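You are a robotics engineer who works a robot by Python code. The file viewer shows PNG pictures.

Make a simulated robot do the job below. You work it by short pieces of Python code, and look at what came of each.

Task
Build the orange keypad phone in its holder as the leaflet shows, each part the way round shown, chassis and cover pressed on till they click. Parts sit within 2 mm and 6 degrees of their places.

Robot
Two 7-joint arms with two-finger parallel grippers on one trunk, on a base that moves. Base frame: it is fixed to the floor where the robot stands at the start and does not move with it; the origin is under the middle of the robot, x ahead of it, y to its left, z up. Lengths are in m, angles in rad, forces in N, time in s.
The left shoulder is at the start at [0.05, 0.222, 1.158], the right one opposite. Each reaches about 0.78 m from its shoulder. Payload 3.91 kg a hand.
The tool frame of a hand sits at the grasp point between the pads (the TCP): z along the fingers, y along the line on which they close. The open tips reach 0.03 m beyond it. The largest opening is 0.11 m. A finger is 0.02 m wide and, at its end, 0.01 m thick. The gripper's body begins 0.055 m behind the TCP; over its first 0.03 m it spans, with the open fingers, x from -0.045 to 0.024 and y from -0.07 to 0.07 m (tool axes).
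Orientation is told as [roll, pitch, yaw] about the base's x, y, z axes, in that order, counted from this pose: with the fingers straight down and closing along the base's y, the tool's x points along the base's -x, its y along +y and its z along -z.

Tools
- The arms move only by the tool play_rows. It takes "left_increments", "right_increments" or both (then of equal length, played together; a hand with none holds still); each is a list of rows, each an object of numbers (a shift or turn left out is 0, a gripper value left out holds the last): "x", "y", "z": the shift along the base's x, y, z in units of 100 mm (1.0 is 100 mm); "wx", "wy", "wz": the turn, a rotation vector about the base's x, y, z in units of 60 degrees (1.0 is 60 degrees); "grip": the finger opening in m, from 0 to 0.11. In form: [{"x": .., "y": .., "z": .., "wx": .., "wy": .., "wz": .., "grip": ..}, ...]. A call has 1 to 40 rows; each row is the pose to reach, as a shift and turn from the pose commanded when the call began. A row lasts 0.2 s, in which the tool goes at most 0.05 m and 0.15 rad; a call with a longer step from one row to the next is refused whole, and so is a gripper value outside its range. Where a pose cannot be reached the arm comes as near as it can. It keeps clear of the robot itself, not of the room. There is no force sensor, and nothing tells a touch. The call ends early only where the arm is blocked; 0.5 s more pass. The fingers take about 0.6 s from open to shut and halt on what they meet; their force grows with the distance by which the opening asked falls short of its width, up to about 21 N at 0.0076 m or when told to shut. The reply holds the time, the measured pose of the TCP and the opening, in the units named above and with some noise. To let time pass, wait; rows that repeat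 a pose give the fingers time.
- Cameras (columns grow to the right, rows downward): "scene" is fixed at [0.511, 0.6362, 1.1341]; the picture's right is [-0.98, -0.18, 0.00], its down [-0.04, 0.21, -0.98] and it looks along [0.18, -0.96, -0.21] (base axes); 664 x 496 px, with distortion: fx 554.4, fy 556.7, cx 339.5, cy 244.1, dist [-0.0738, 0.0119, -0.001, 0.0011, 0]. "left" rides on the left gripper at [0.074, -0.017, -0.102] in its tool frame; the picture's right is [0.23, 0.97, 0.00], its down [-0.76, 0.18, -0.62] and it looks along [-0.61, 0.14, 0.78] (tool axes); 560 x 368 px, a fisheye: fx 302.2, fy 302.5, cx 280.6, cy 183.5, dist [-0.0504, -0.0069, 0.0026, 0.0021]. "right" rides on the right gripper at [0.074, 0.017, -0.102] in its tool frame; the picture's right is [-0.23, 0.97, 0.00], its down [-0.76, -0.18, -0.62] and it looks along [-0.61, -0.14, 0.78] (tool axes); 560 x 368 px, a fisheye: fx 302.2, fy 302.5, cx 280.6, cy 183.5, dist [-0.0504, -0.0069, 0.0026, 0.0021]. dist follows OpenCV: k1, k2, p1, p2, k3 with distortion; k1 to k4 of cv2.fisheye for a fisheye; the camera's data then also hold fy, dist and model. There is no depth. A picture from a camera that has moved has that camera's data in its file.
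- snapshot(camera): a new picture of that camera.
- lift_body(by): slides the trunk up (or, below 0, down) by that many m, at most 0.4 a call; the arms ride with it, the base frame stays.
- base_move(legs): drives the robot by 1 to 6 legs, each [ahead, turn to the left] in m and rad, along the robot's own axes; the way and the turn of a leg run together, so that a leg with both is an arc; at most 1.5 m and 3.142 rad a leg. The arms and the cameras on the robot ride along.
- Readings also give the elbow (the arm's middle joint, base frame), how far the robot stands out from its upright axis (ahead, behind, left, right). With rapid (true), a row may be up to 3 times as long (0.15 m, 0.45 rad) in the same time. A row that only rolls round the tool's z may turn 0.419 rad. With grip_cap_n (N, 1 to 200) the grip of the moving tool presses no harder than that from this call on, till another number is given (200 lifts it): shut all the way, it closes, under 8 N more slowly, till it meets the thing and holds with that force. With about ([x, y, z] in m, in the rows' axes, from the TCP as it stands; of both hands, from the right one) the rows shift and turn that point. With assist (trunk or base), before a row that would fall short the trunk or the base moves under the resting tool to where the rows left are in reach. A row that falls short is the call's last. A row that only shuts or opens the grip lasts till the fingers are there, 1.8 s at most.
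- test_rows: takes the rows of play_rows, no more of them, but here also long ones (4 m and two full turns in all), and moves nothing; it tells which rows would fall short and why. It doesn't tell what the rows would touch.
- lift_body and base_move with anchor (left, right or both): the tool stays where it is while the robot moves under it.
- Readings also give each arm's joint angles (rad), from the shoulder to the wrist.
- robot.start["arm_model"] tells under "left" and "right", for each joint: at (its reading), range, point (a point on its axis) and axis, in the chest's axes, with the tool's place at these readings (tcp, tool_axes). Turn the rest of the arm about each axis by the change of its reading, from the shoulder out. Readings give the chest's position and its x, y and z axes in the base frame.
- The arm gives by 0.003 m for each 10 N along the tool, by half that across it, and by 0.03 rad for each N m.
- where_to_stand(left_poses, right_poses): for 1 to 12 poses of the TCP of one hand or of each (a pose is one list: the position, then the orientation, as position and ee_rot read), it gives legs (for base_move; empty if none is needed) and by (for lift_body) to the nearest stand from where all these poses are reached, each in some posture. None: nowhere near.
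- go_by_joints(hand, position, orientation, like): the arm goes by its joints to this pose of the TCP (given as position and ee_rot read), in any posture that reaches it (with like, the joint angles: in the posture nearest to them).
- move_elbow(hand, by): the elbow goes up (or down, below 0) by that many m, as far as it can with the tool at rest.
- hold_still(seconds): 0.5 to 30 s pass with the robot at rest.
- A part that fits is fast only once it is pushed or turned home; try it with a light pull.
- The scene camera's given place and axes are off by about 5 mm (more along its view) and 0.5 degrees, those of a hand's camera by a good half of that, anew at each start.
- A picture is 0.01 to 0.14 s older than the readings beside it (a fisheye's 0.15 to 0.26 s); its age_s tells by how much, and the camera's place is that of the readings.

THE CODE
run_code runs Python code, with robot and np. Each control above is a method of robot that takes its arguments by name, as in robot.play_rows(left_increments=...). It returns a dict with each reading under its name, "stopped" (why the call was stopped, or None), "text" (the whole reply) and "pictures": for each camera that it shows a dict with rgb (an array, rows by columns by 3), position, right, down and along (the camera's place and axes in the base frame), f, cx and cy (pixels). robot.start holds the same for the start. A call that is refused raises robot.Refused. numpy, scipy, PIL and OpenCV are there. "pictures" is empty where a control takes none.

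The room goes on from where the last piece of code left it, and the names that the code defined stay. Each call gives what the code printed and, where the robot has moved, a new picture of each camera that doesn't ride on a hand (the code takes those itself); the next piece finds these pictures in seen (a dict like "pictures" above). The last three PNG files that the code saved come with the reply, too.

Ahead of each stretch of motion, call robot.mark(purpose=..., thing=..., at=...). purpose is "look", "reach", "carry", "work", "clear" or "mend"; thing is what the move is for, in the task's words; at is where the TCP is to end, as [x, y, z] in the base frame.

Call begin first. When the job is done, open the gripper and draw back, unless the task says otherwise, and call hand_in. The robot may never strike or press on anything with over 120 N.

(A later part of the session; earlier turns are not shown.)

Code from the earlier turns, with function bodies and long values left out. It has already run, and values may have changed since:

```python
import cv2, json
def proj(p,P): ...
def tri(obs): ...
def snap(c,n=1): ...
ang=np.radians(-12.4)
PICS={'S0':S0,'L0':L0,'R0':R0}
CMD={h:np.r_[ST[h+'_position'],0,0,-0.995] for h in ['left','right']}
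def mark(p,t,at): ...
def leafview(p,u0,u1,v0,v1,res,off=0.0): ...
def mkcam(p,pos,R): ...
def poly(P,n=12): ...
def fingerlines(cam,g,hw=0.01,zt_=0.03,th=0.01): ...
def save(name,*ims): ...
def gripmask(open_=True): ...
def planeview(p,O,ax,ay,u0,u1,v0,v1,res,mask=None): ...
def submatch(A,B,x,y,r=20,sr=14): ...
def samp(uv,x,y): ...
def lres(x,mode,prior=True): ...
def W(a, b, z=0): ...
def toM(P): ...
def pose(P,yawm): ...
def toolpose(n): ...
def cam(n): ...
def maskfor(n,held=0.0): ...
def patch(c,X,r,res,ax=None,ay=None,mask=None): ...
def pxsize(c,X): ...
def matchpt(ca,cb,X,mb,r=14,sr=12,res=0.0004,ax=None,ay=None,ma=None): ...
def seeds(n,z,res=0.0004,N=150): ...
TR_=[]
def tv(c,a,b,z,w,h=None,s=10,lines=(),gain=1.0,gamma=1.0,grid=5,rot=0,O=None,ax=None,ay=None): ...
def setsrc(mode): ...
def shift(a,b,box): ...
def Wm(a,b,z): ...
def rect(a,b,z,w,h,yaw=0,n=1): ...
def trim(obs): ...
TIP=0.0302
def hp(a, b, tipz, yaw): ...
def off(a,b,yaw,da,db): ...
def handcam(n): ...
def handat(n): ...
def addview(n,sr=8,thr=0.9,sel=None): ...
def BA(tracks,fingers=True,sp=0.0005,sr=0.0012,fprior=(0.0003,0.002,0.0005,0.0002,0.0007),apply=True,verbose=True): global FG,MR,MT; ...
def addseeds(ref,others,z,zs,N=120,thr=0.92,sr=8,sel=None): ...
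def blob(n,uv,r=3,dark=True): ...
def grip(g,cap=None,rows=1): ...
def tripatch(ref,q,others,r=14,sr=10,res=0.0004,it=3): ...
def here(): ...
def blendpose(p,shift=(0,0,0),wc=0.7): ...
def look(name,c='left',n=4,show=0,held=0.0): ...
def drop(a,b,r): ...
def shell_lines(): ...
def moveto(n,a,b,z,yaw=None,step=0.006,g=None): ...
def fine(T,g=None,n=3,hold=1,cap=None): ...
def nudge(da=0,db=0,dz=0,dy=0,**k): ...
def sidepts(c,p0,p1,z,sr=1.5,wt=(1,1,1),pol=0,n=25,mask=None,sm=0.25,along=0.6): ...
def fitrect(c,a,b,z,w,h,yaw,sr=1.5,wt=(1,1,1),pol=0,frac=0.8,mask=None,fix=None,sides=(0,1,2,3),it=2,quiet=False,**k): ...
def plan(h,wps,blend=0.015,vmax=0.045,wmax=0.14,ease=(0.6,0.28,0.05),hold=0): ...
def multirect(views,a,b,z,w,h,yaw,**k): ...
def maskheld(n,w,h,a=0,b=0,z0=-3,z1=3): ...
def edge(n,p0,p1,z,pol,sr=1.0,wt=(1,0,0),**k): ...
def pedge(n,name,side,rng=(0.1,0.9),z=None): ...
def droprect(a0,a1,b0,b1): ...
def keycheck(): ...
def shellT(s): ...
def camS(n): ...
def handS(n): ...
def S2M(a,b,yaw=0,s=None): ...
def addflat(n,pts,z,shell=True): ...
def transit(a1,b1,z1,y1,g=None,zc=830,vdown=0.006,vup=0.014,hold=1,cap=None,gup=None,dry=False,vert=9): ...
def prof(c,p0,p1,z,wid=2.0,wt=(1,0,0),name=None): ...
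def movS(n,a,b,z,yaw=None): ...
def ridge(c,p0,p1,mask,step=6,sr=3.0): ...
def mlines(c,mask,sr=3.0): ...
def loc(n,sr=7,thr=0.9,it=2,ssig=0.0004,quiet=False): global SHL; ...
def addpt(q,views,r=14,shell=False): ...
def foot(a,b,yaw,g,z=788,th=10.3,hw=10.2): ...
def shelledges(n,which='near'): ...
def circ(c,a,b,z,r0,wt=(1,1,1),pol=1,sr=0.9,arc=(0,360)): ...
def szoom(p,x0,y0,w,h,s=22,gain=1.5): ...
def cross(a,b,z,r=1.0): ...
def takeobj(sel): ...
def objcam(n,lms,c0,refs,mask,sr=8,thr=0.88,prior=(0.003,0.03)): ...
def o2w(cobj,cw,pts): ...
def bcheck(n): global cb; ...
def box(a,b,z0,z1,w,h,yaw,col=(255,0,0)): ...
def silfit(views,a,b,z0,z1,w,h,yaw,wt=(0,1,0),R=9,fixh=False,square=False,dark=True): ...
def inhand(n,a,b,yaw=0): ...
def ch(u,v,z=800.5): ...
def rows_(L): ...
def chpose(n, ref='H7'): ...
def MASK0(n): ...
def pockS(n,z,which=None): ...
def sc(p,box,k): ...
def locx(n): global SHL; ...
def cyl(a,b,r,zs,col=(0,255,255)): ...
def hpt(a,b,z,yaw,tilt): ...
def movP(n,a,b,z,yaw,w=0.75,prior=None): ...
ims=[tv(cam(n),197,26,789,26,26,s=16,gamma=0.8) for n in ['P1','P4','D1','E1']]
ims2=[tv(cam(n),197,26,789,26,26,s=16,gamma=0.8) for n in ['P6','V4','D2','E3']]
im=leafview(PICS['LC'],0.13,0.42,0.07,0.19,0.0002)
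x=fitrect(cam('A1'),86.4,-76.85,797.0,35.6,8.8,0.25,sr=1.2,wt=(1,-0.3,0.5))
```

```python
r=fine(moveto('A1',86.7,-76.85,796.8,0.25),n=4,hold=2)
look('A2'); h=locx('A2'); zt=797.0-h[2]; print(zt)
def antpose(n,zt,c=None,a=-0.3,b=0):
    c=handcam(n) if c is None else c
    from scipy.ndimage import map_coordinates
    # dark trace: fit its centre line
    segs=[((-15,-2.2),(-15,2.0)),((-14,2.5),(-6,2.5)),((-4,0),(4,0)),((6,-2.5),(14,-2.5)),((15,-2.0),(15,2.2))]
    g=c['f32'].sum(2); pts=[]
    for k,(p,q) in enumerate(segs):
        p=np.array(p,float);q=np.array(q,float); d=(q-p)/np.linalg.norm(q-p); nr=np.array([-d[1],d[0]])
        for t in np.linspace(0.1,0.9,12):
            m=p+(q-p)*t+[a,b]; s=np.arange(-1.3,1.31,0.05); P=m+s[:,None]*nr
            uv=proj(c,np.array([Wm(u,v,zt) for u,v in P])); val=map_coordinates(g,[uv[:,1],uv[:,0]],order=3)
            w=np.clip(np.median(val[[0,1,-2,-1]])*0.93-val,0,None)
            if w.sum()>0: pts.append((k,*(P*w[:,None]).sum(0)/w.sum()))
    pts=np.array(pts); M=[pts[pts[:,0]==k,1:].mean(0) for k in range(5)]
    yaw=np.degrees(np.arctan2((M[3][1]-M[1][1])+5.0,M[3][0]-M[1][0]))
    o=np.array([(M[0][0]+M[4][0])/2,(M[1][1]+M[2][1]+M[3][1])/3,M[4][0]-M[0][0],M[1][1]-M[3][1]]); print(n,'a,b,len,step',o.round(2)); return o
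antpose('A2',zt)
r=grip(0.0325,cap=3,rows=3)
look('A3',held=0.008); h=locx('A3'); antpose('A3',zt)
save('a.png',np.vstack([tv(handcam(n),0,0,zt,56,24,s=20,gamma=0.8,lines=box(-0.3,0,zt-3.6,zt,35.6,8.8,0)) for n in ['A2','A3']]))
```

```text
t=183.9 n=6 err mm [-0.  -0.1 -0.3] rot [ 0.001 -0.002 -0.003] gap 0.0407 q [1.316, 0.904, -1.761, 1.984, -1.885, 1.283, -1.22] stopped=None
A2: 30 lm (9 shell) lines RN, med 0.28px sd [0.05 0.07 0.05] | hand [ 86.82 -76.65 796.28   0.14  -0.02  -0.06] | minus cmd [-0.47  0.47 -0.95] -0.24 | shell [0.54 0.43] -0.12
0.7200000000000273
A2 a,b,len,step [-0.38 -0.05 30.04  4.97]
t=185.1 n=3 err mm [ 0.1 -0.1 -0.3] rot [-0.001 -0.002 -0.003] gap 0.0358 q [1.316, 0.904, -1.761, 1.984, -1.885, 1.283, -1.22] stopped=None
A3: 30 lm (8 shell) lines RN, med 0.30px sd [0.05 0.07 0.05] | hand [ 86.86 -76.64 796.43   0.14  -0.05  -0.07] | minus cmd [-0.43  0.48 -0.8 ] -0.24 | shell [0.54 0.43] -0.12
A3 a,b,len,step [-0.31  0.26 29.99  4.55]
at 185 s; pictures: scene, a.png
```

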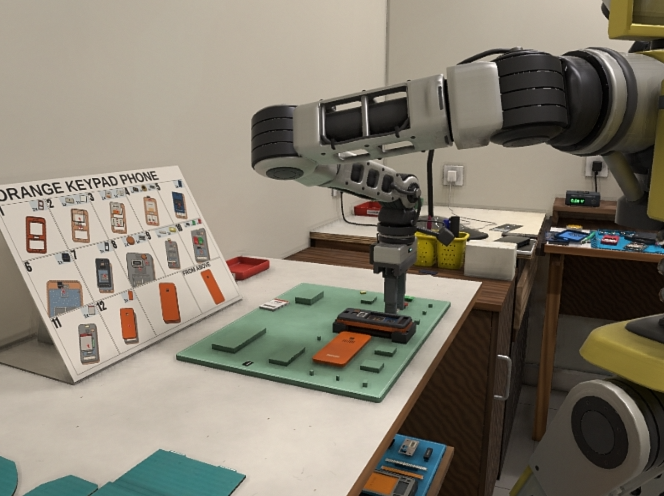

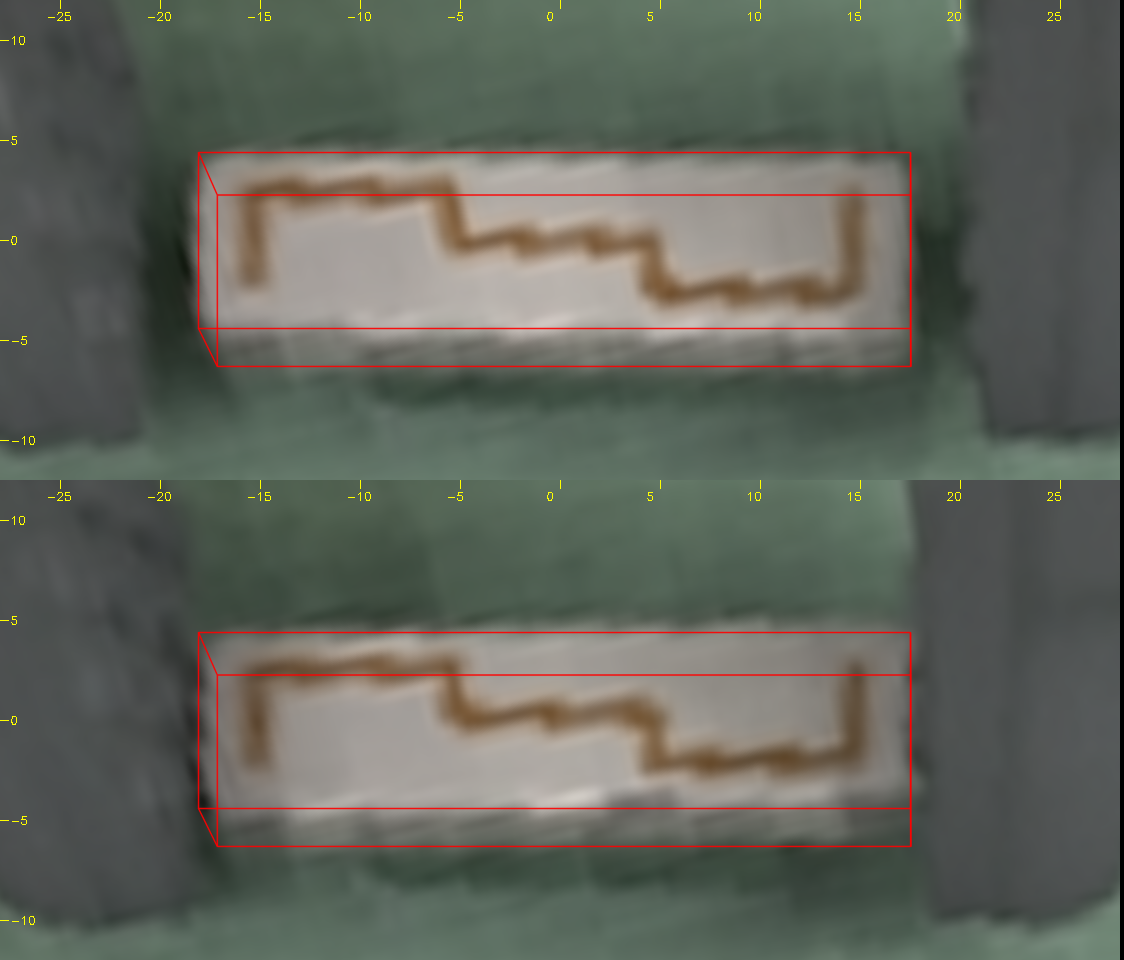

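```python
droprect(64,108,-86,-68)
a1,b1,y1=S2M(6.65,-117.2,-0.1)
mark('carry','antenna',hp(a1,b1,815.4,y1))
r=transit(a1+0.5,b1-0.1,824,y1,zc=830,vert=3)
look('A4',show=2.5,held=0.008); h=loc('A4'); print(handS('A4')); antpose('A4',zt)
c=camS('A4'); prof(c,(6.4,-126),(6.4,-119),813.7,26,(1,1,1),'near'); prof(c,(-5,-126),(-5,-119),813.7,10,(1,1,1),'near l'); prof(c,(18,-126),(18,-119),813.7,10,(1,1,1),'near r')
prof(c,(-15,-120.5),(-8,-120.5),813.7,2,(1,1,1),'left'); prof(c,(21,-121),(28,-121),813.7,1.5,(1,1,1),'right')
save('a.png',tv(camS('A4'),6,-115,813.7,64,36,s=18,gamma=0.6,gain=1.4,lines=[(rect(6.35,-117.26,813.7,36.5,9.5,0),(255,0,0))]))
```

```text
t=187.0 n=9 err mm [ 0.7  0.4 -0.8] rot [ 0.003 -0.001 -0.001] gap 0.0358 q [1.307, 1.162, -1.775, 2.337, -1.963, 1.333, -1.136] stopped=None
A4: 26 lm (4 shell) lines RN, med 0.16px sd [0.08 0.14 0.07] | hand [   6.07 -116.91  822.61   -0.41    0.16   -0.02] | minus cmd [-1.52 -0.04 -1.39] -0.19 | shell [0.39 0.36] -0.08
[   5.75 -117.27  822.61   -0.33    0.16   -0.02]
A4 a,b,len,step [-0.29  0.26 29.95  4.53]
near -125.65(+69) -124.30(-63) -121.90(-77) -119.90(-15) -119.25(+28)
near l -125.65(+67) -124.35(-61) -121.85(-79) -119.95(-16) -119.25(+54)
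near r -125.70(+58) -124.30(-60) -121.90(-66) -119.80(-14)
left -14.75(-30) -11.30(-60)
right 24.05(+155)
at 187 s; pictures: scene, A4.png, a.png
```

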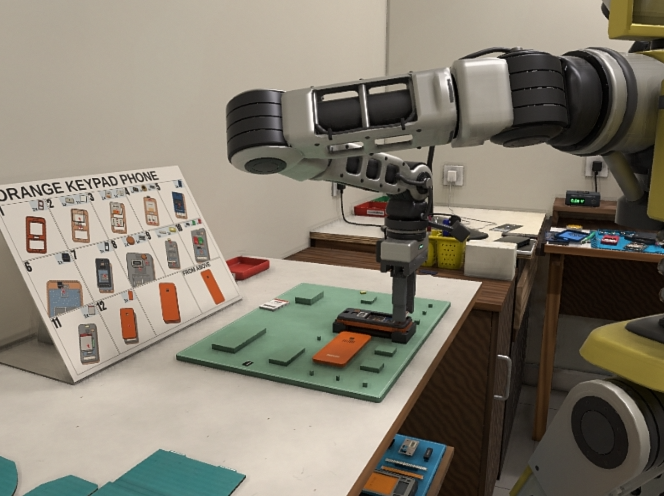

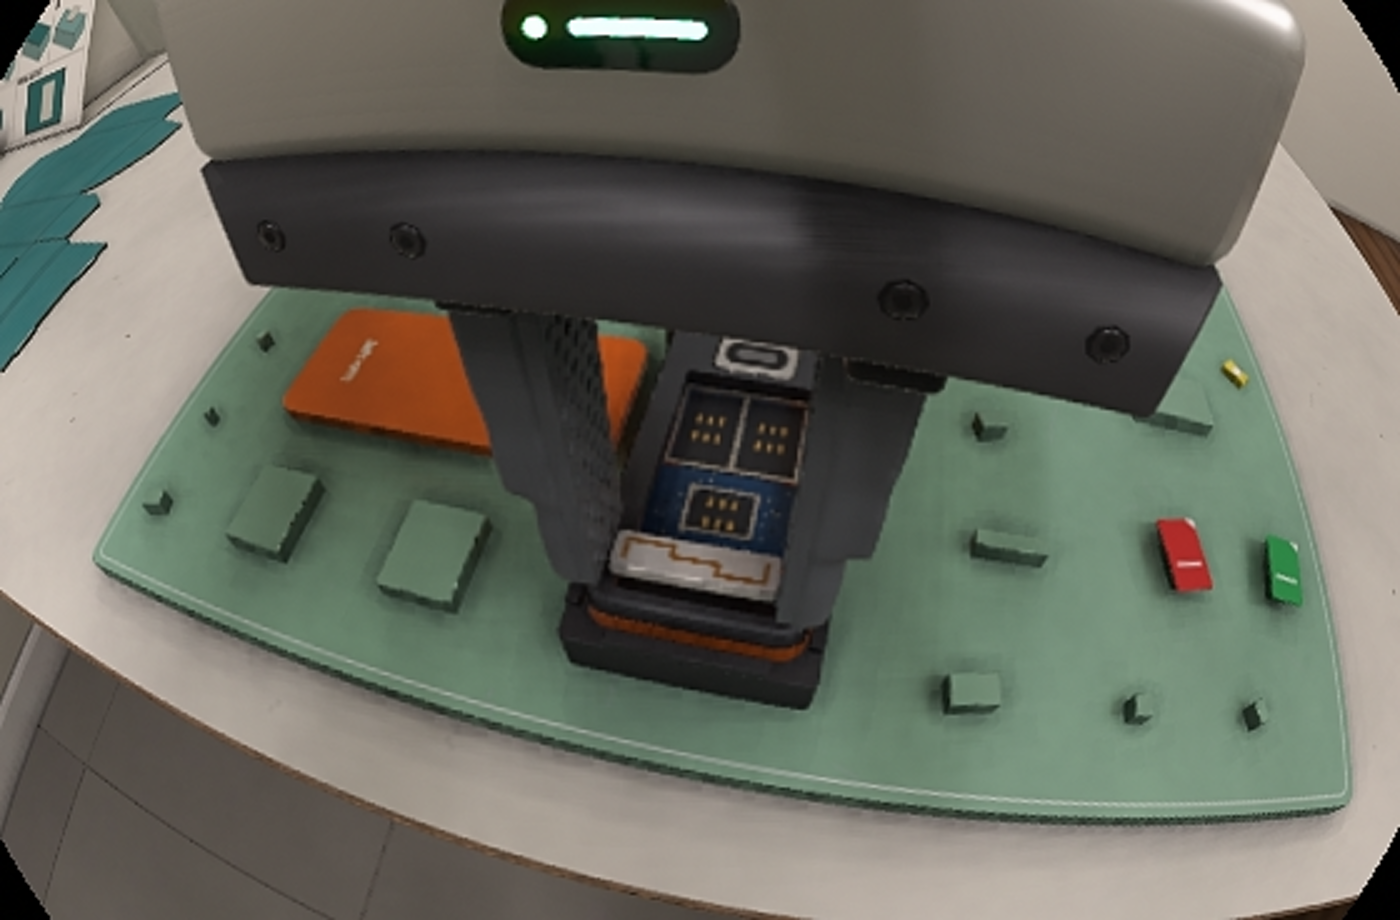

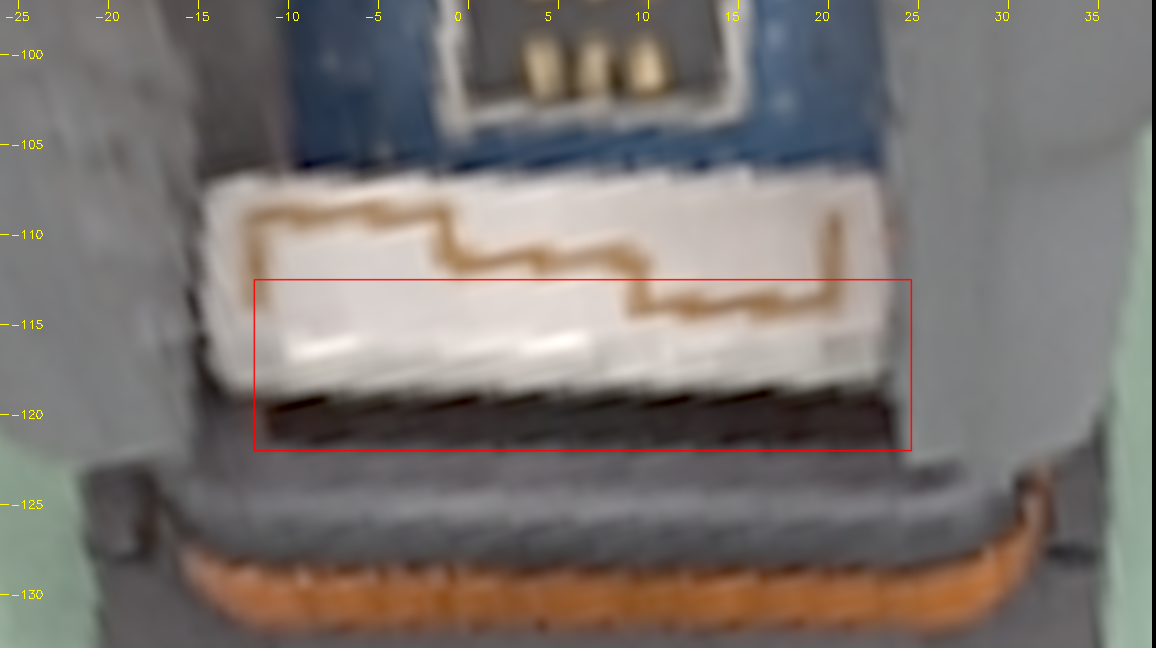

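```python
for n in ['H10','P11','A1','A4']:
    c=camS(n)
    print(n,(toM(c['position'])*1000).round(0))
    prof(c,(0,-67),(12,-67),808.4,16,(1,1,0),' divider'); print('  mem',fitrect(c,6.3,-93.5,808.4,17.5,13.6,0,sr=0.8,wt=(1,1,0),quiet=True).round(2))
    prof(c,(-15,-120.5),(-8,-120.5),813.7,2,(1,1,1),' left'); prof(c,(-15,-100),(-7,-100),813.7,6,(1,1,0),' window left'); prof(c,(20,-100),(28,-100),813.7,6,(1,1,1),' window right')
    if n!='A4': prof(c,(21,-117),(28,-117),813.7,5,(1,1,1),' right');prof(c,(6.4,-126),(6.4,-109),813.7,26,(1,1,1),' b')
multirect(['H10','H8','A1'],6.9,-116.85,813.7,36.5,9.5,0,sr=1.0)
```

```text
H10 [  25. -144.  957.]
 divider 0.55(+59) 1.75(-51) 5.65(+160) 7.10(-160) 11.25(+55)
  mem [  6.41 -93.51  17.57  13.6    0.02]
 left -12.00(-149)
 window left -10.75(-80) -9.30(+17) -8.15(+15)
 window right 22.65(-36) 23.75(+139)
 right 24.65(+192)
 b -125.60(+90) -122.00(-146) -113.45(-32) -112.45(+153)
P11 [  25. -122.  951.]
 divider 0.45(+76) 1.70(-78) 5.60(+176) 6.90(-162) 11.10(+77)
  mem [  6.32 -93.69  17.56  13.51   0.27]
 left -12.10(-196)
 window left -10.95(-103) -9.65(+27)
 window right 23.60(+167)
 right 21.45(-8) 22.40(-7) 23.45(-9) 24.50(+33) 25.45(-14) 26.85(-10) 27.45(-10)
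 b -122.95(+31) -122.10(-55) -112.55(+156)
A1 [ 105. -155.  940.]
 divider 0.95(+56) 2.35(-51) 5.45(+132) 6.85(-125) 11.55(+54)
  mem [  6.24 -93.65  17.69  13.69   0.05]
 left -12.40(-155)
 window left -11.35(-80) -7.85(-20)
 window right 20.40(+31) 21.75(-45) 23.25(+53)
 right 24.20(+137)
 b -125.70(+65) -122.05(-147) -112.55(+138)
A4 [  24. -195.  958.]
 divider 0.40(+55) 1.60(-55) 5.50(+130) 7.00(-126) 11.20(+56)
  mem [  6.31 -93.63  17.7   13.91   0.3 ]
 left -14.75(-30) -11.30(-60)
 window left -14.75(-8) -12.70(+6) -10.25(-24) -8.15(+12)
 window right 23.25(+69) 24.85(+13)
  H10 [   6.66 -116.84   36.65    9.54   -0.19]
Traceback (most recent call last):
  File "code162", line 7, in <module>
    multirect(['H10','H8','A1'],6.9,-116.85,813.7,36.5,9.5,0,sr=1.0)
    ~~~~~~~~~^^^^^^^^^^^^^^^^^^^^^^^^^^^^^^^^^^^^^^^^^^^^^^^^^^^^^^^
  File "code41", line 6, in multirect
    c=cam(n); x=fitrect(c,a,b,z,w,h,yaw,mask=MASK[n],quiet=True,**k); R_.append((c,proj(c,Wm(x[0],x[1],z))[0])); print(' ',n,x.round(2))
                ~~~~~~~^^^^^^^^^^^^^^^^^^^^^^^^^^^^^^^^^^^^^^^^^^^^^
  File "code39", line 32, in fitrect
    s_=least_squares(res,x,loss='soft_l1',f_scale=0.12); x=s_.x; sr=min(sr,0.9)
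  File "code39", line 29, in res
    cs,sn=np.cos(np.radians(x[4])),np.sin(np.radians(x[4])); u=(E[:,1]-x[0])*cs+(E[:,2]-x[1])*sn; v=-(E[:,1]-x[0])*sn+(E[:,2]-x[1])*cs
                                                                ~^^^^^
IndexError: too many indices for array: array is 1-dimensional, but 2 were indexed
at 187 s; pictures: none, as the robot has not moved
```

```python
def offs(n):
    h=handat(n); c=np.r_[toM(PICS[n]['cmd'][:3])*1000-[0,0,TIP*1000],np.degrees(PICS[n]['cmd'][5]-ang)]; o=h[:4]-c; o[3]=(o[3]+180)%360-180; return c.round(1),o.round(2)
for n in ['N6','N7','N8','J4','J5','J6','C4','C5','C6','B4','B5','B6','F4','F5','H4','H5','V4','V5','P9','P10','A4']: print(n,*offs(n))
```

```text
N6 [  6.4 -74.2 821.    0.2] [-0.35 -0.27 -1.28  0.3 ]
N7 [  6.9 -73.7 810.2  -0.3] [-0.09 -0.07 -0.57  0.36]
N8 [  6.7 -74.  806.7  -0.3] [-0.09  0.25  0.78 -0.12]
J4 [   1.8 -114.1  816.5    0. ] [-0.18  0.61 -0.96  0.08]
J5 [   1.2 -114.4  808.9   -0.6] [-0.15  0.33 -0.29  0.19]
J6 [   1.2 -114.4  808.9   -0.6] [-0.19  0.27 -1.17  0.17]
C4 [  16.4 -113.   816.8    6. ] [-0.27 -0.1  -1.13  0.09]
C5 [  16.5 -112.5  809.1    6. ] [-0.53  0.15 -1.02  0.05]
C6 [  16.5 -112.5  809.1    6. ] [-0.59  0.71 -1.06 -0.07]
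B4 [  7.4 -61.1 818.8  -0.3] [-0.31  0.26 -0.74  0.17]
B5 [  7.4 -60.9 810.9  -0.3] [-0.4  -0.12 -0.99  0.19]
B6 [  7.4 -60.5 811.1  -0.3] [-0.47 -0.52 -1.18  0.21]
F4 [  7.2 -36.  818.5   0. ] [-0.48 -0.01 -0.19 -0.14]
F5 [  7.3 -35.8 810.7   0.1] [-0.59 -0.07 -0.63 -0.24]
H4 [  7.3 -66.  819.   -0. ] [-0.35  0.34 -1.06  0.26]
H5 [  7.2 -66.3 812.   -0.3] [-0.58  0.15 -0.5   0.05]
V4 [ 22.9 -29.5 824.   -0.1] [-0.87  0.55 -0.98 -0.07]
V5 [ 23.3 -30.1 816.3  -0.1] [-0.38  0.18 -0.7  -0.06]
P9 [  8.  -44.1 824.   -0.1] [-0.97 -0.24 -0.57  0.09]
P10 [  8.1 -44.  815.9  -0. ] [-0.64  0.01 -0.6   0.18]
A4 [   7.6 -116.9  824.    -0.2] [-1.52 -0.04 -1.39 -0.19]
at 187 s; pictures: none, as the robot has not moved
```

```python
ZC=814.0
r=fine(movP('A4',6.62,-117.25,815.6,-0.15,w=0.75,prior=(-0.42,0.15,-0.75,0)),n=5,hold=2)
look('A5',held=0.008); h=loc('A5'); print(handS('A5')); antpose('A5',zt)
save('a.png',tv(camS('A5'),6,-115,ZC,64,36,s=18,gamma=0.6,gain=1.4,lines=[(rect(6.32,-117.3,ZC,36.5,9.5,0),(255,0,0))]))
```

```text
t=188.5 n=7 err mm [-0.6  1.  -0.6] rot [ 0.003 -0.001 -0.001] gap 0.0358 q [1.29, 1.154, -1.782, 2.327, -1.984, 1.319, -1.129] stopped=None
A5: 28 lm (5 shell) lines RN, med 0.14px sd [0.07 0.13 0.07] | hand [   6.77 -117.5   815.27   -0.38    0.13   -0.04] | minus cmd [-0.87 -0.51 -1.24] -0.2 | shell [0.37 0.13] -0.05
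[   6.45 -117.63  815.27   -0.33    0.13   -0.04]
A5 a,b,len,step [-0.3   0.36 30.02  4.66]
at 189 s; pictures: scene, a.png
```

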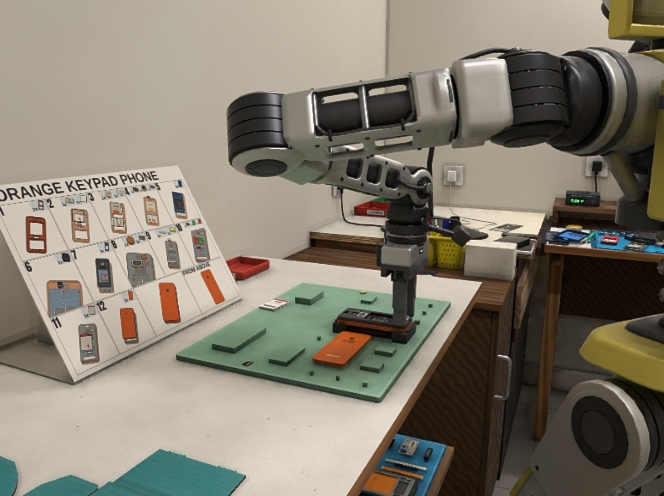

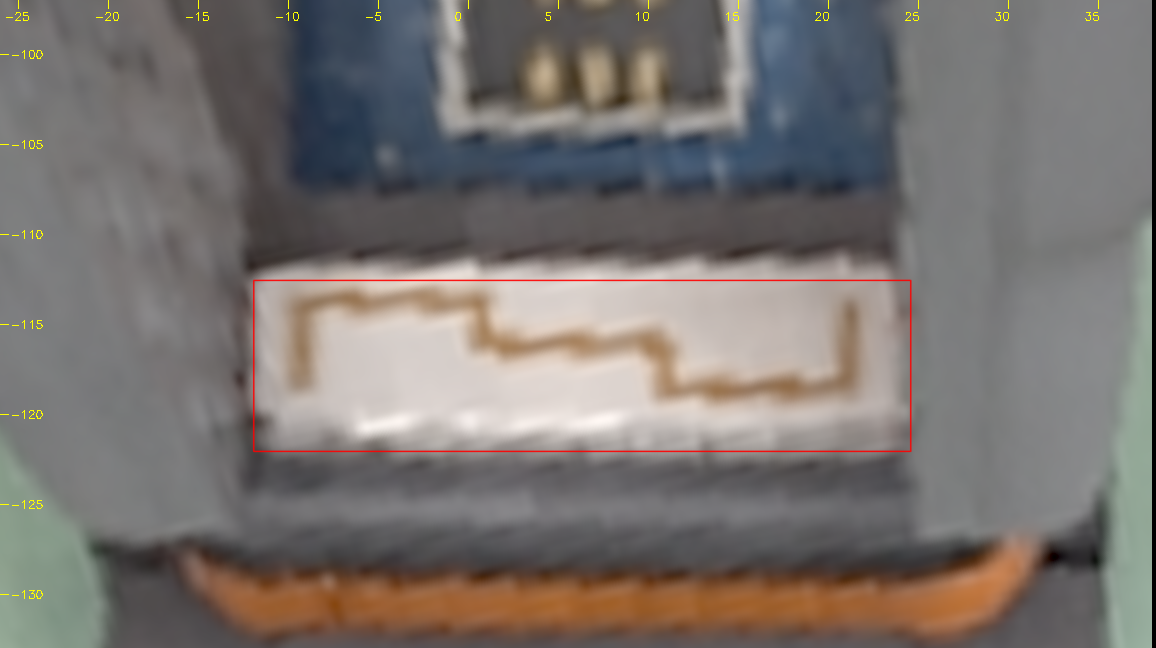

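```python
mark('clear','antenna',CMD['left'])
r=grip(0.0398,rows=2)
look('A6'); h=loc('A6'); print(handS('A6')); antpose('A6',ZC,camS('A6'),6.3,-117.3)
save('a.png',tv(camS('A6'),6,-115,ZC,64,36,s=18,gamma=0.6,gain=1.4,lines=[(rect(6.32,-117.3,ZC,36.5,9.5,0),(255,0,0))]))
p=snap('scene',8); save('b.png',sc(p,(325,300,425,345),10))
```

```text
t=189.3 n=2 err mm [-0.7  1.1 -0.7] rot [ 0.003 -0.001 -0.001] gap 0.0399 q [1.288, 1.154, -1.782, 2.327, -1.984, 1.319, -1.129] stopped=None
A6: 26 lm (4 shell) lines RN, med 0.19px sd [0.07 0.13 0.07] | hand [   6.61 -117.73  815.22   -0.38    0.14   -0.02] | minus cmd [-1.03 -0.74 -1.29] -0.2 | shell [ 0.33 -0.04] -0.05
[   6.33 -117.69  815.22   -0.33    0.14   -0.02]
A6 a,b,len,step [   6.3  -117.58   30.1     5.08]
at 189 s; pictures: scene, a.png, b.png
```

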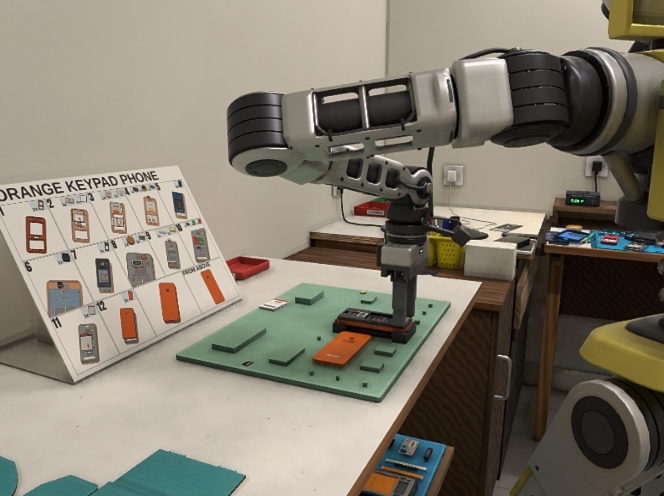

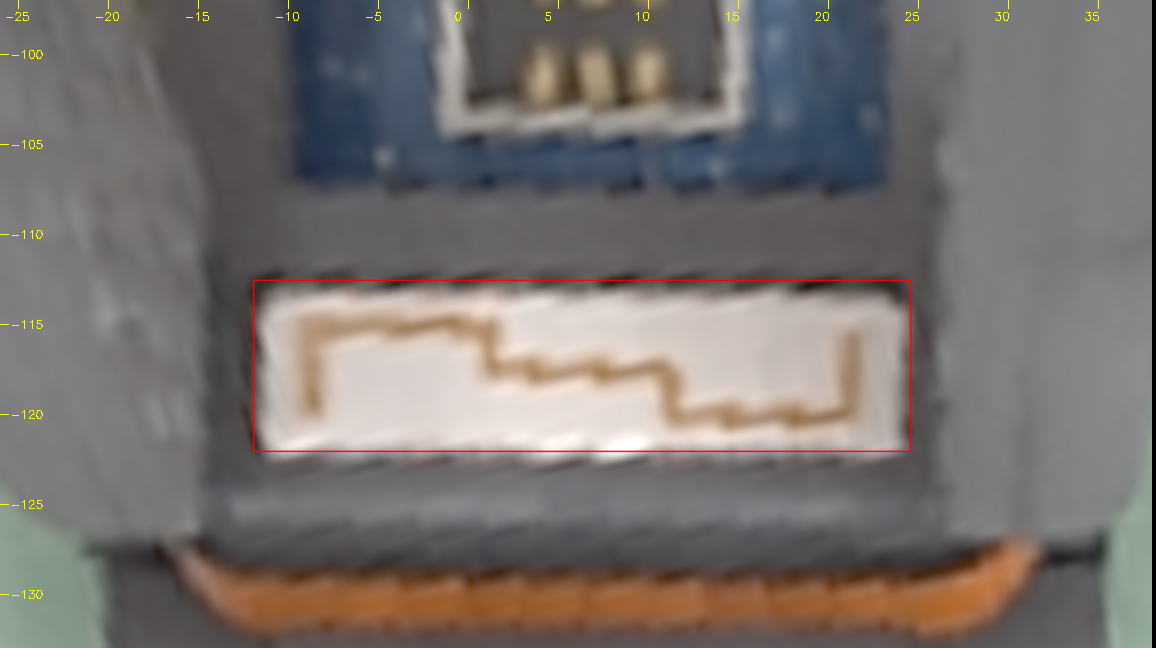

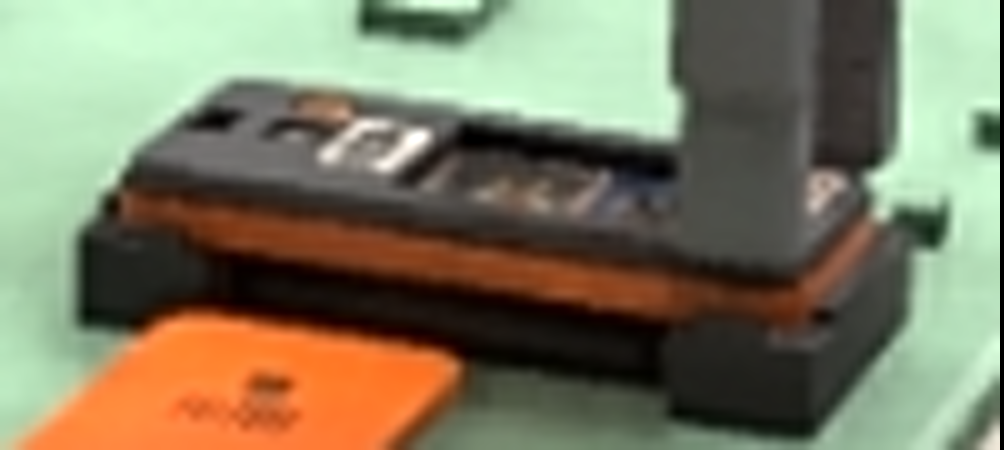

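```python
for t in TR_:
    if t.get('shell') and not t.get('gone'):
        p=toM(t['X'])*1000
        if p[1]<-110: t['gone']=True
addflat('A6',[(6.3-15,-117.58+2.5),(6.3-5,-117.58+1.2),(6.3+5,-117.58-1.2),(6.3+15,-117.58-2.5)],ZC)
obs=[]
for n in ['P1','P4','P6','V4','E1','E3','P11']:
    c=cam(n); im=tv(c,199.7,26.3,790,16,16,s=10,grid=0).astype(float); w=np.clip(im[...,2]-np.percentile(im[...,2],99)*0.8,0,None)
    yy,xx=np.mgrid[:160,:160]; u=(w*xx).sum()/w.sum()/10-8+199.7; v=26.3+8-(w*yy).sum()/w.sum()/10; print(n,round(u,2),round(v,2)); obs.append((c,proj(c,Wm(u,v,790))[0]))
X,e=tri(obs); X=toM(X)*1000; print(X,e)
ims=[tv(cam(n),X[0],X[1],790,22,22,s=18,gamma=0.8,lines=box(X[0],X[1],786.3,789.9,11.6,6.6,-50)) for n in ['P1','P4','V4','E1']]
save('a.png',*ims)
print(transit(X[0],X[1],798,-50,g=0.016,zc=828,dry=True))
```

```text
P1 199.53 26.86
P4 199.76 26.82
P6 199.6 26.71
V4 200.01 26.87
E1 199.58 25.49
E3 200.11 24.86
P11 200.13 26.87
[199.65739851  26.2904481  790.60195932] [array([0. , 0.2]), array([ 0., -0.]), array([-0.1,  0.3]), array([-0.2, -0.1]), array([ 0.2, -0.2]), array([-0.4, -0.2]), array([-0.1, -0.1])]
13 rows: every row is in reach
{'stopped': None, 'text': 'every row is in reach', 'every row is in reach': '', 'pictures': {}}
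at 189 s; pictures: scene, a.png
```

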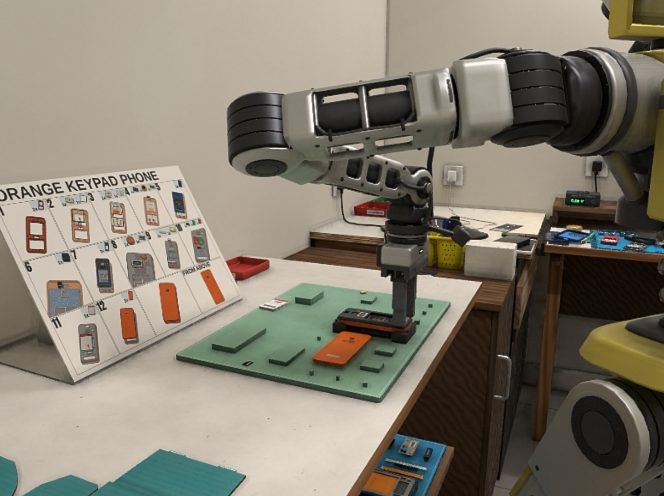

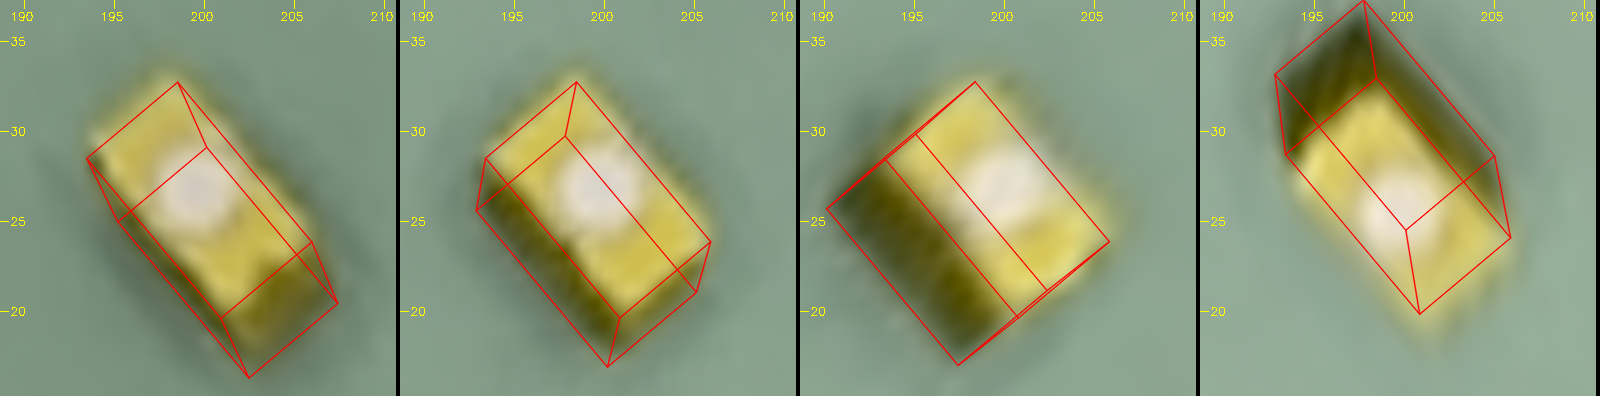

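```python
a0,b0=off(199.66,26.3,-50,0.3,0)
mark('reach','torch LED',hp(a0,b0,790.2,-50))
r=transit(a0+0.4,b0-0.2,798.5,-50,g=0.0165,zc=828)
look('T1',show=2.5); h=locx('T1')
x=fitrect(cam('T1'),199.66,26.3,790.3,11.6,6.6,-50,sr=1.2,wt=(1,0.3,-0.3)); print(inhand('T1',x[0],x[1],x[4]))
save('a.png',tv(cam('T1'),199.7,26.3,790.3,30,30,s=24,gamma=0.8,lines=box(199.66,26.3,786.3,790.3,11.6,6.6,-50)))
```

```text
t=192.0 n=13 err mm [-0.6 -0.5  0. ] rot [-0.004  0.001 -0.002] gap 0.0166 q [1.37, 0.555, -1.721, 1.257, -1.655, 1.272, -2.513] stopped=None
T1: 10 lm (0 shell) lines RF, med 0.38px sd [0.31 0.14 0.23] | hand [200.05  25.43 798.19 -50.11  -0.11  -0.03] | minus cmd [-0.2  -0.44 -0.31] -0.11 | shell [ 0.33 -0.04] -0.05
rect [199.83  26.17  12.44   6.9  -46.77] z 790.3 n [24 25 22 24] mad 0.12
[-0.71  0.3   3.34]
at 192 s; pictures: scene, T1.png, a.png
```

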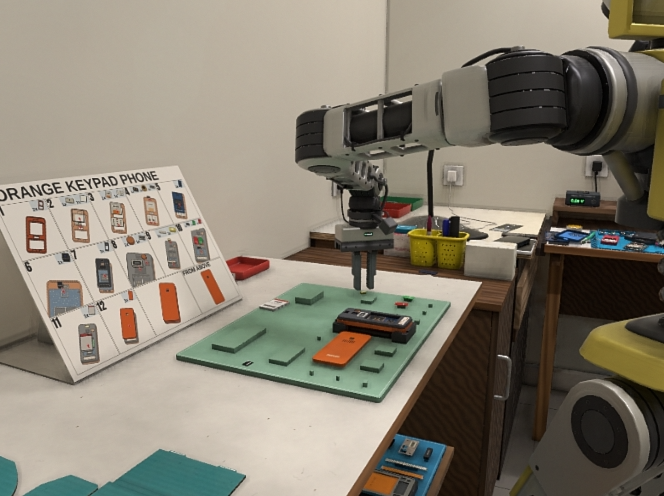

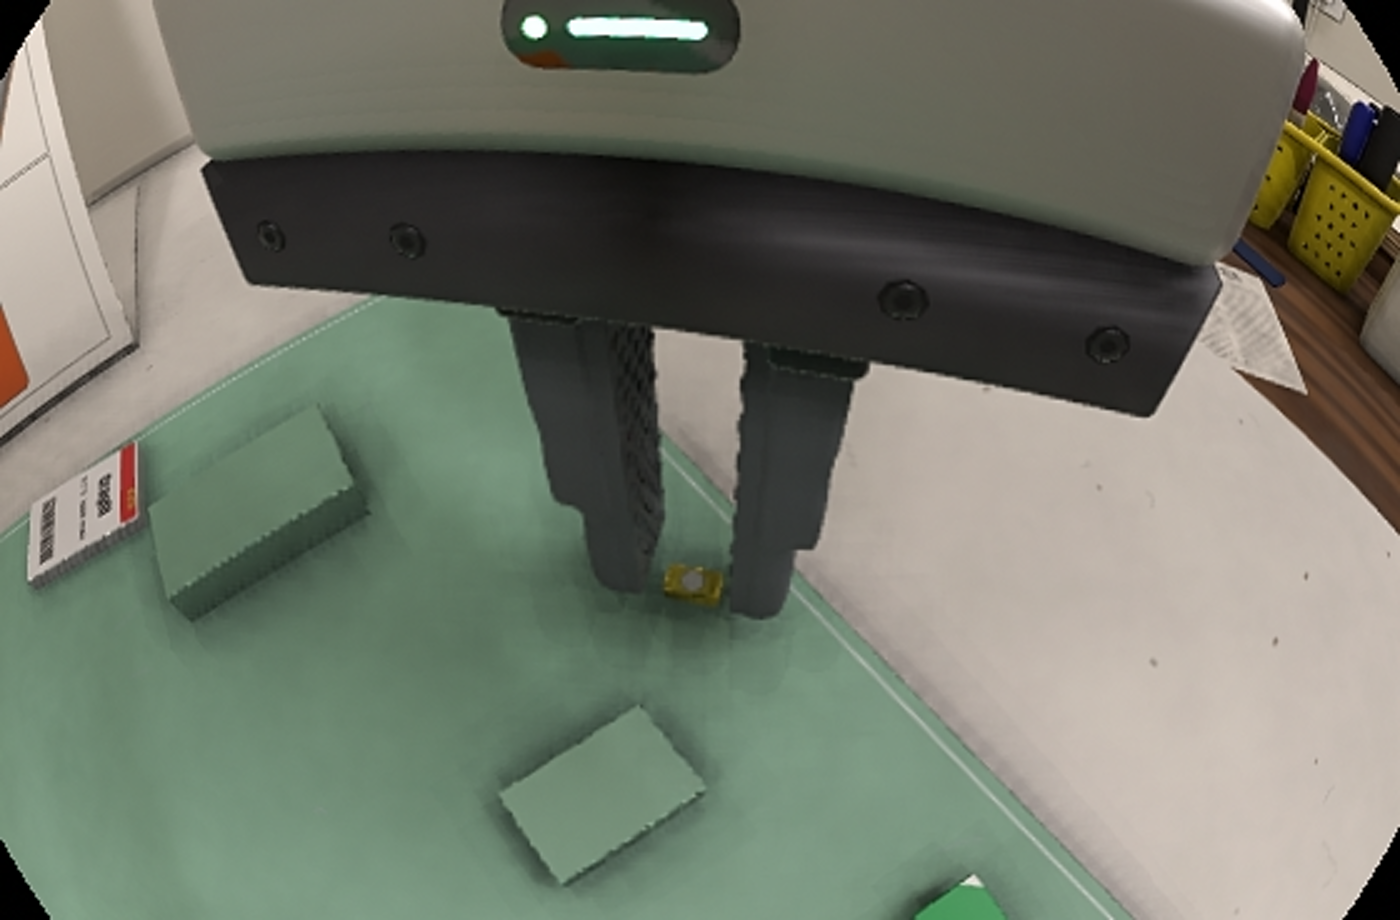

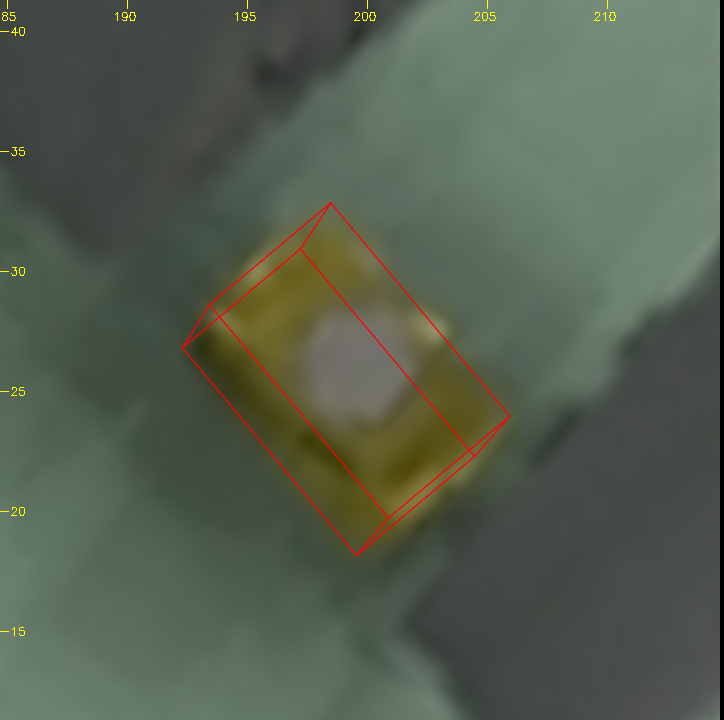

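```python
def dot(c,a,b,z,R=8):
    im=tv(c,a,b,z,2*R,2*R,s=10,grid=0).astype(float); yy,xx=np.mgrid[:20*R,:20*R]
    B=im[...,2].copy(); B[np.hypot(xx-10*R,yy-10*R)>31]=0; inner=B[np.hypot(xx-10*R,yy-10*R)<=31]
    th=(np.percentile(inner,85)+np.percentile(inner,8))/2; m=(B>th).astype(np.uint8); n_,lab=cv2.connectedComponents(m); w=(lab==lab[10*R,10*R]).astype(float)
    return np.array([(w*xx).sum()/w.sum()/10-R+a,b+R-(w*yy).sum()/w.sum()/10,2*np.sqrt(w.sum()/np.pi)/10]).round(2)
d=dot(cam('T1'),199.66,26.3,790.5); print(d)
a0,b0=off(d[0],d[1],-49.5,0.3,0)
r=fine(moveto('T1',a0,b0,790.2,-49.5),n=4,hold=2)
look('T2'); h=locx('T2'); zt=790.5-h[2]; print(zt,dot(handcam('T2'),-0.3,0,zt))
save('a.png',tv(handcam('T2'),0,0,zt,26,26,s=28,gamma=0.7,gain=1.3,lines=box(-0.3,0,zt-4.1,zt-0.2,11.6,6.6,0)))
```

```text
[199.67  26.19   4.7 ]
t=193.3 n=6 err mm [ 1.2 -0.1 -0.1] rot [-0.005  0.002 -0.003] gap 0.0166 q [1.356, 0.548, -1.724, 1.239, -1.66, 1.257, -2.512] stopped=None
T2: 10 lm (0 shell) lines RF, med 0.40px sd [0.32 0.13 0.23] | hand [199.83  26.33 789.74 -49.58  -0.16  -0.02] | minus cmd [-0.24 -0.07 -0.77] -0.19 | shell [ 0.33 -0.04] -0.05
0.7599999999999909 [-0.08 -0.35  4.59]
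at 193 s; pictures: scene, a.png
```

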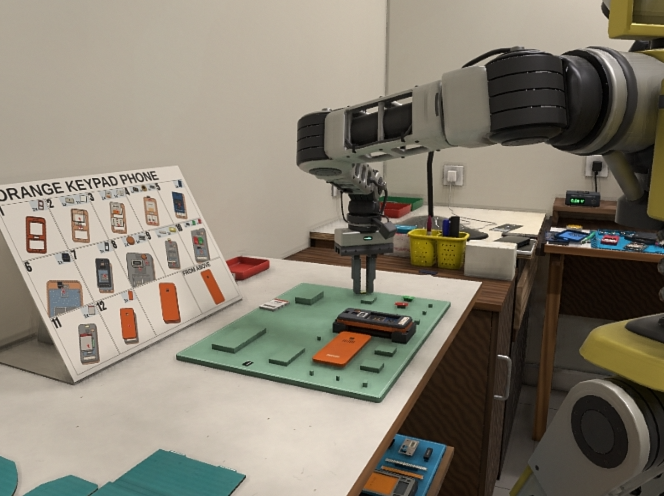

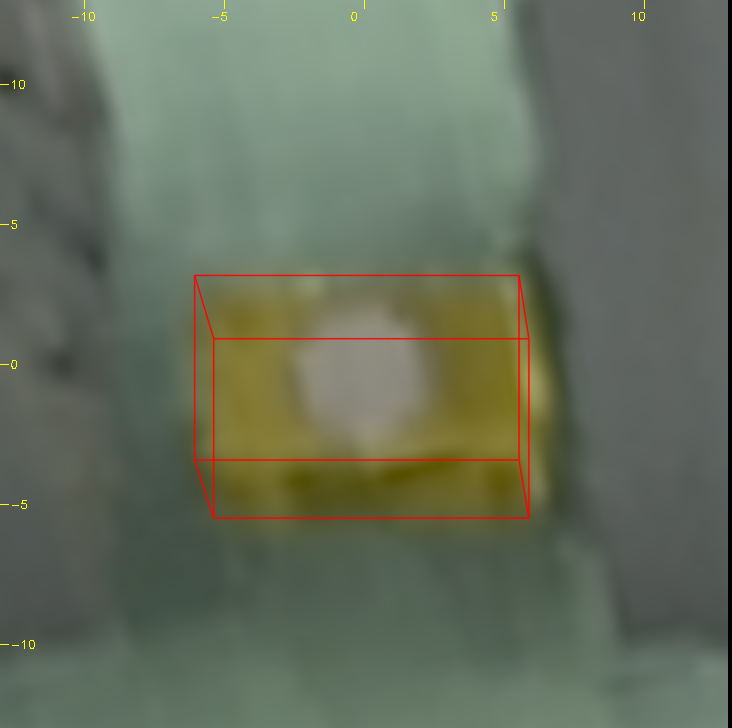

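```python
r=grip(0.0095,cap=2.2,rows=3)
look('T3',held=0.007); h=locx('T3'); print(dot(handcam('T3'),-0.3,0,zt))
save('a.png',*[tv(handcam(n),0,0,zt,26,26,s=28,gamma=0.7,gain=1.3,lines=box(-0.3,-0.3,zt-4.1,zt-0.2,11.6,6.6,0)) for n in ['T2','T3']])
```

```text
t=194.5 n=3 err mm [ 1.2 -0.2 -0.1] rot [-0.005  0.002 -0.003] gap 0.0117 q [1.356, 0.548, -1.724, 1.239, -1.66, 1.257, -2.512] stopped=None
T3: 10 lm (0 shell) lines RF, med 0.41px sd [0.32 0.14 0.23] | hand [199.89  26.27 789.8  -49.58  -0.16  -0.03] | minus cmd [-0.18 -0.13 -0.71] -0.19 | shell [ 0.33 -0.04] -0.05
[-0.2  -0.32  4.5 ]
at 195 s; pictures: scene, a.png
```

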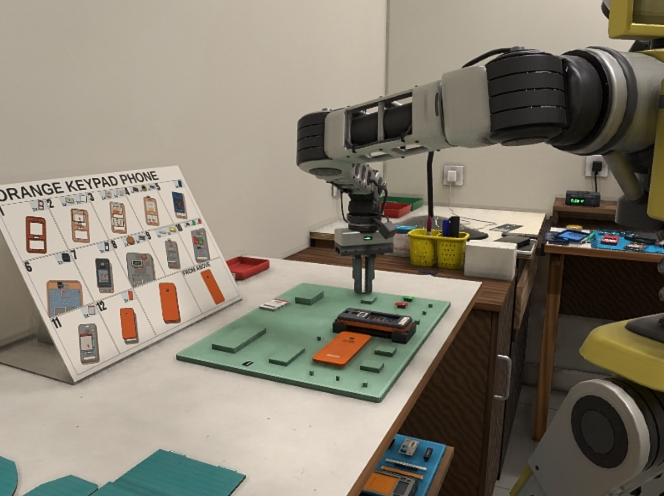

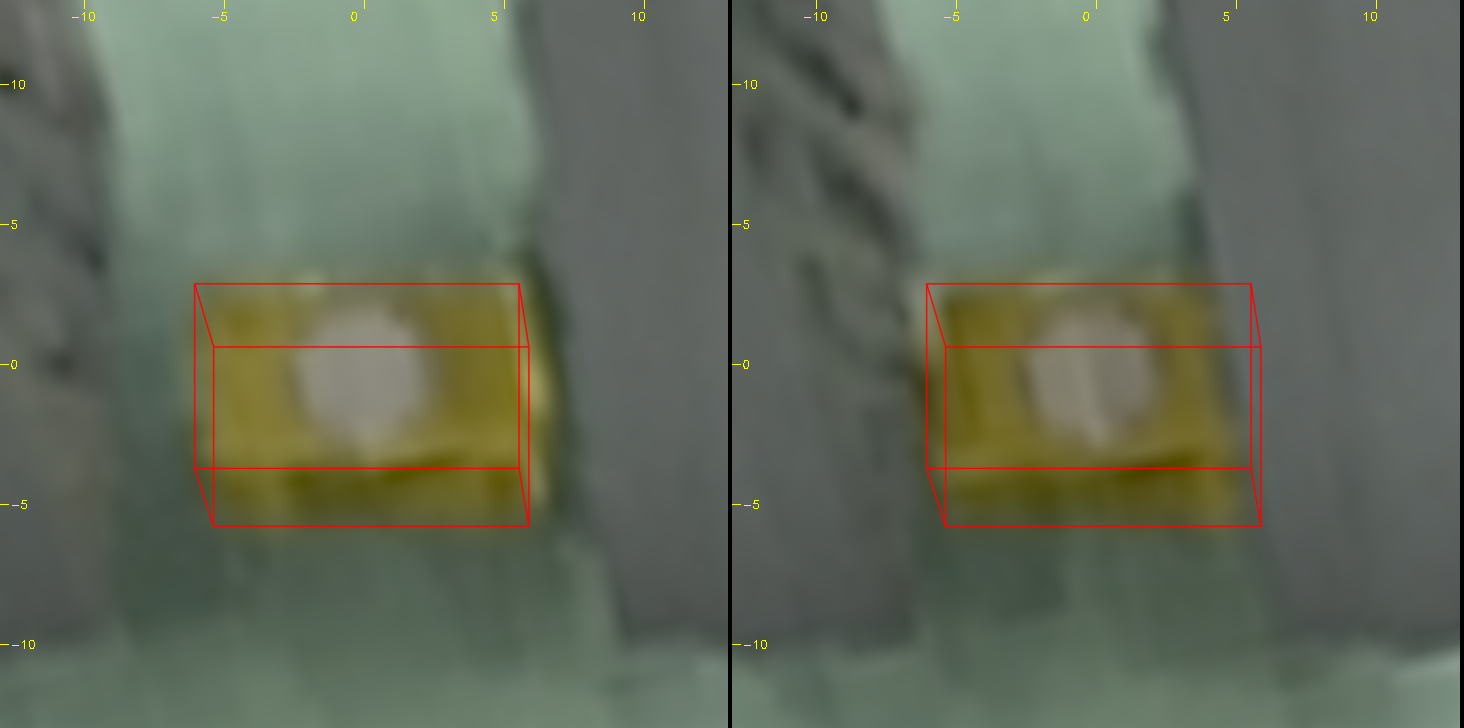

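```python
drop(199.7,26.3,12)
a1,b1,y1=S2M(7.05,-15.5,-0.2)
mark('carry','torch LED',hp(a1,b1,815.5,y1))
r=transit(a1+0.5,b1-0.1,824.5,y1,zc=832,vert=4)
look('T4',show=2.5,held=0.007); h=loc('T4'); print(handS('T4'),dot(handcam('T4'),-0.3,0,zt))
c=camS('T4'); prof(c,(6.8,-23),(6.8,-17.5),ZC,7,(1,1,1),'near'); prof(c,(-2,-18.5),(3,-18.5),ZC,1.2,(1,1,1),'left')
xo=fitrect(c,6.59,-44.42,813.8,17,8.6,0,sr=1.0,frac=0.4)
save('a.png',tv(c,7,-22,ZC,44,44,s=18,gamma=0.6,gain=1.4,lines=[(rect(6.83,-15.82,ZC,12.4,7.4,0),(255,0,0))]))
```

```text
t=197.4 n=14 err mm [-0.1  0.6 -0.4] rot [0.004 0.    0.005] gap 0.0119 q [1.358, 1.223, -1.731, 2.032, -1.801, 1.286, -1.517] stopped=None
T4: 24 lm (5 shell) lines R, med 0.23px sd [0.08 0.09 0.08] | hand [  7.63 -15.89 824.35  -0.14   0.2    0.09] | minus cmd [-0.29 -0.25 -0.15] 0.11 | shell [0.34 0.09] -0.17
[  7.14 -15.98 824.35   0.03   0.2    0.09] [-0.06 -0.27  4.59]
near -22.00(-17) -19.75(-82)
left -1.55(-83) 1.05(-49)
rect [  6.58 -44.6   17.22   8.38  -0.93] z 813.8 n [25 25 25 25] mad 0.05
at 197 s; pictures: scene, T4.png, a.png
```

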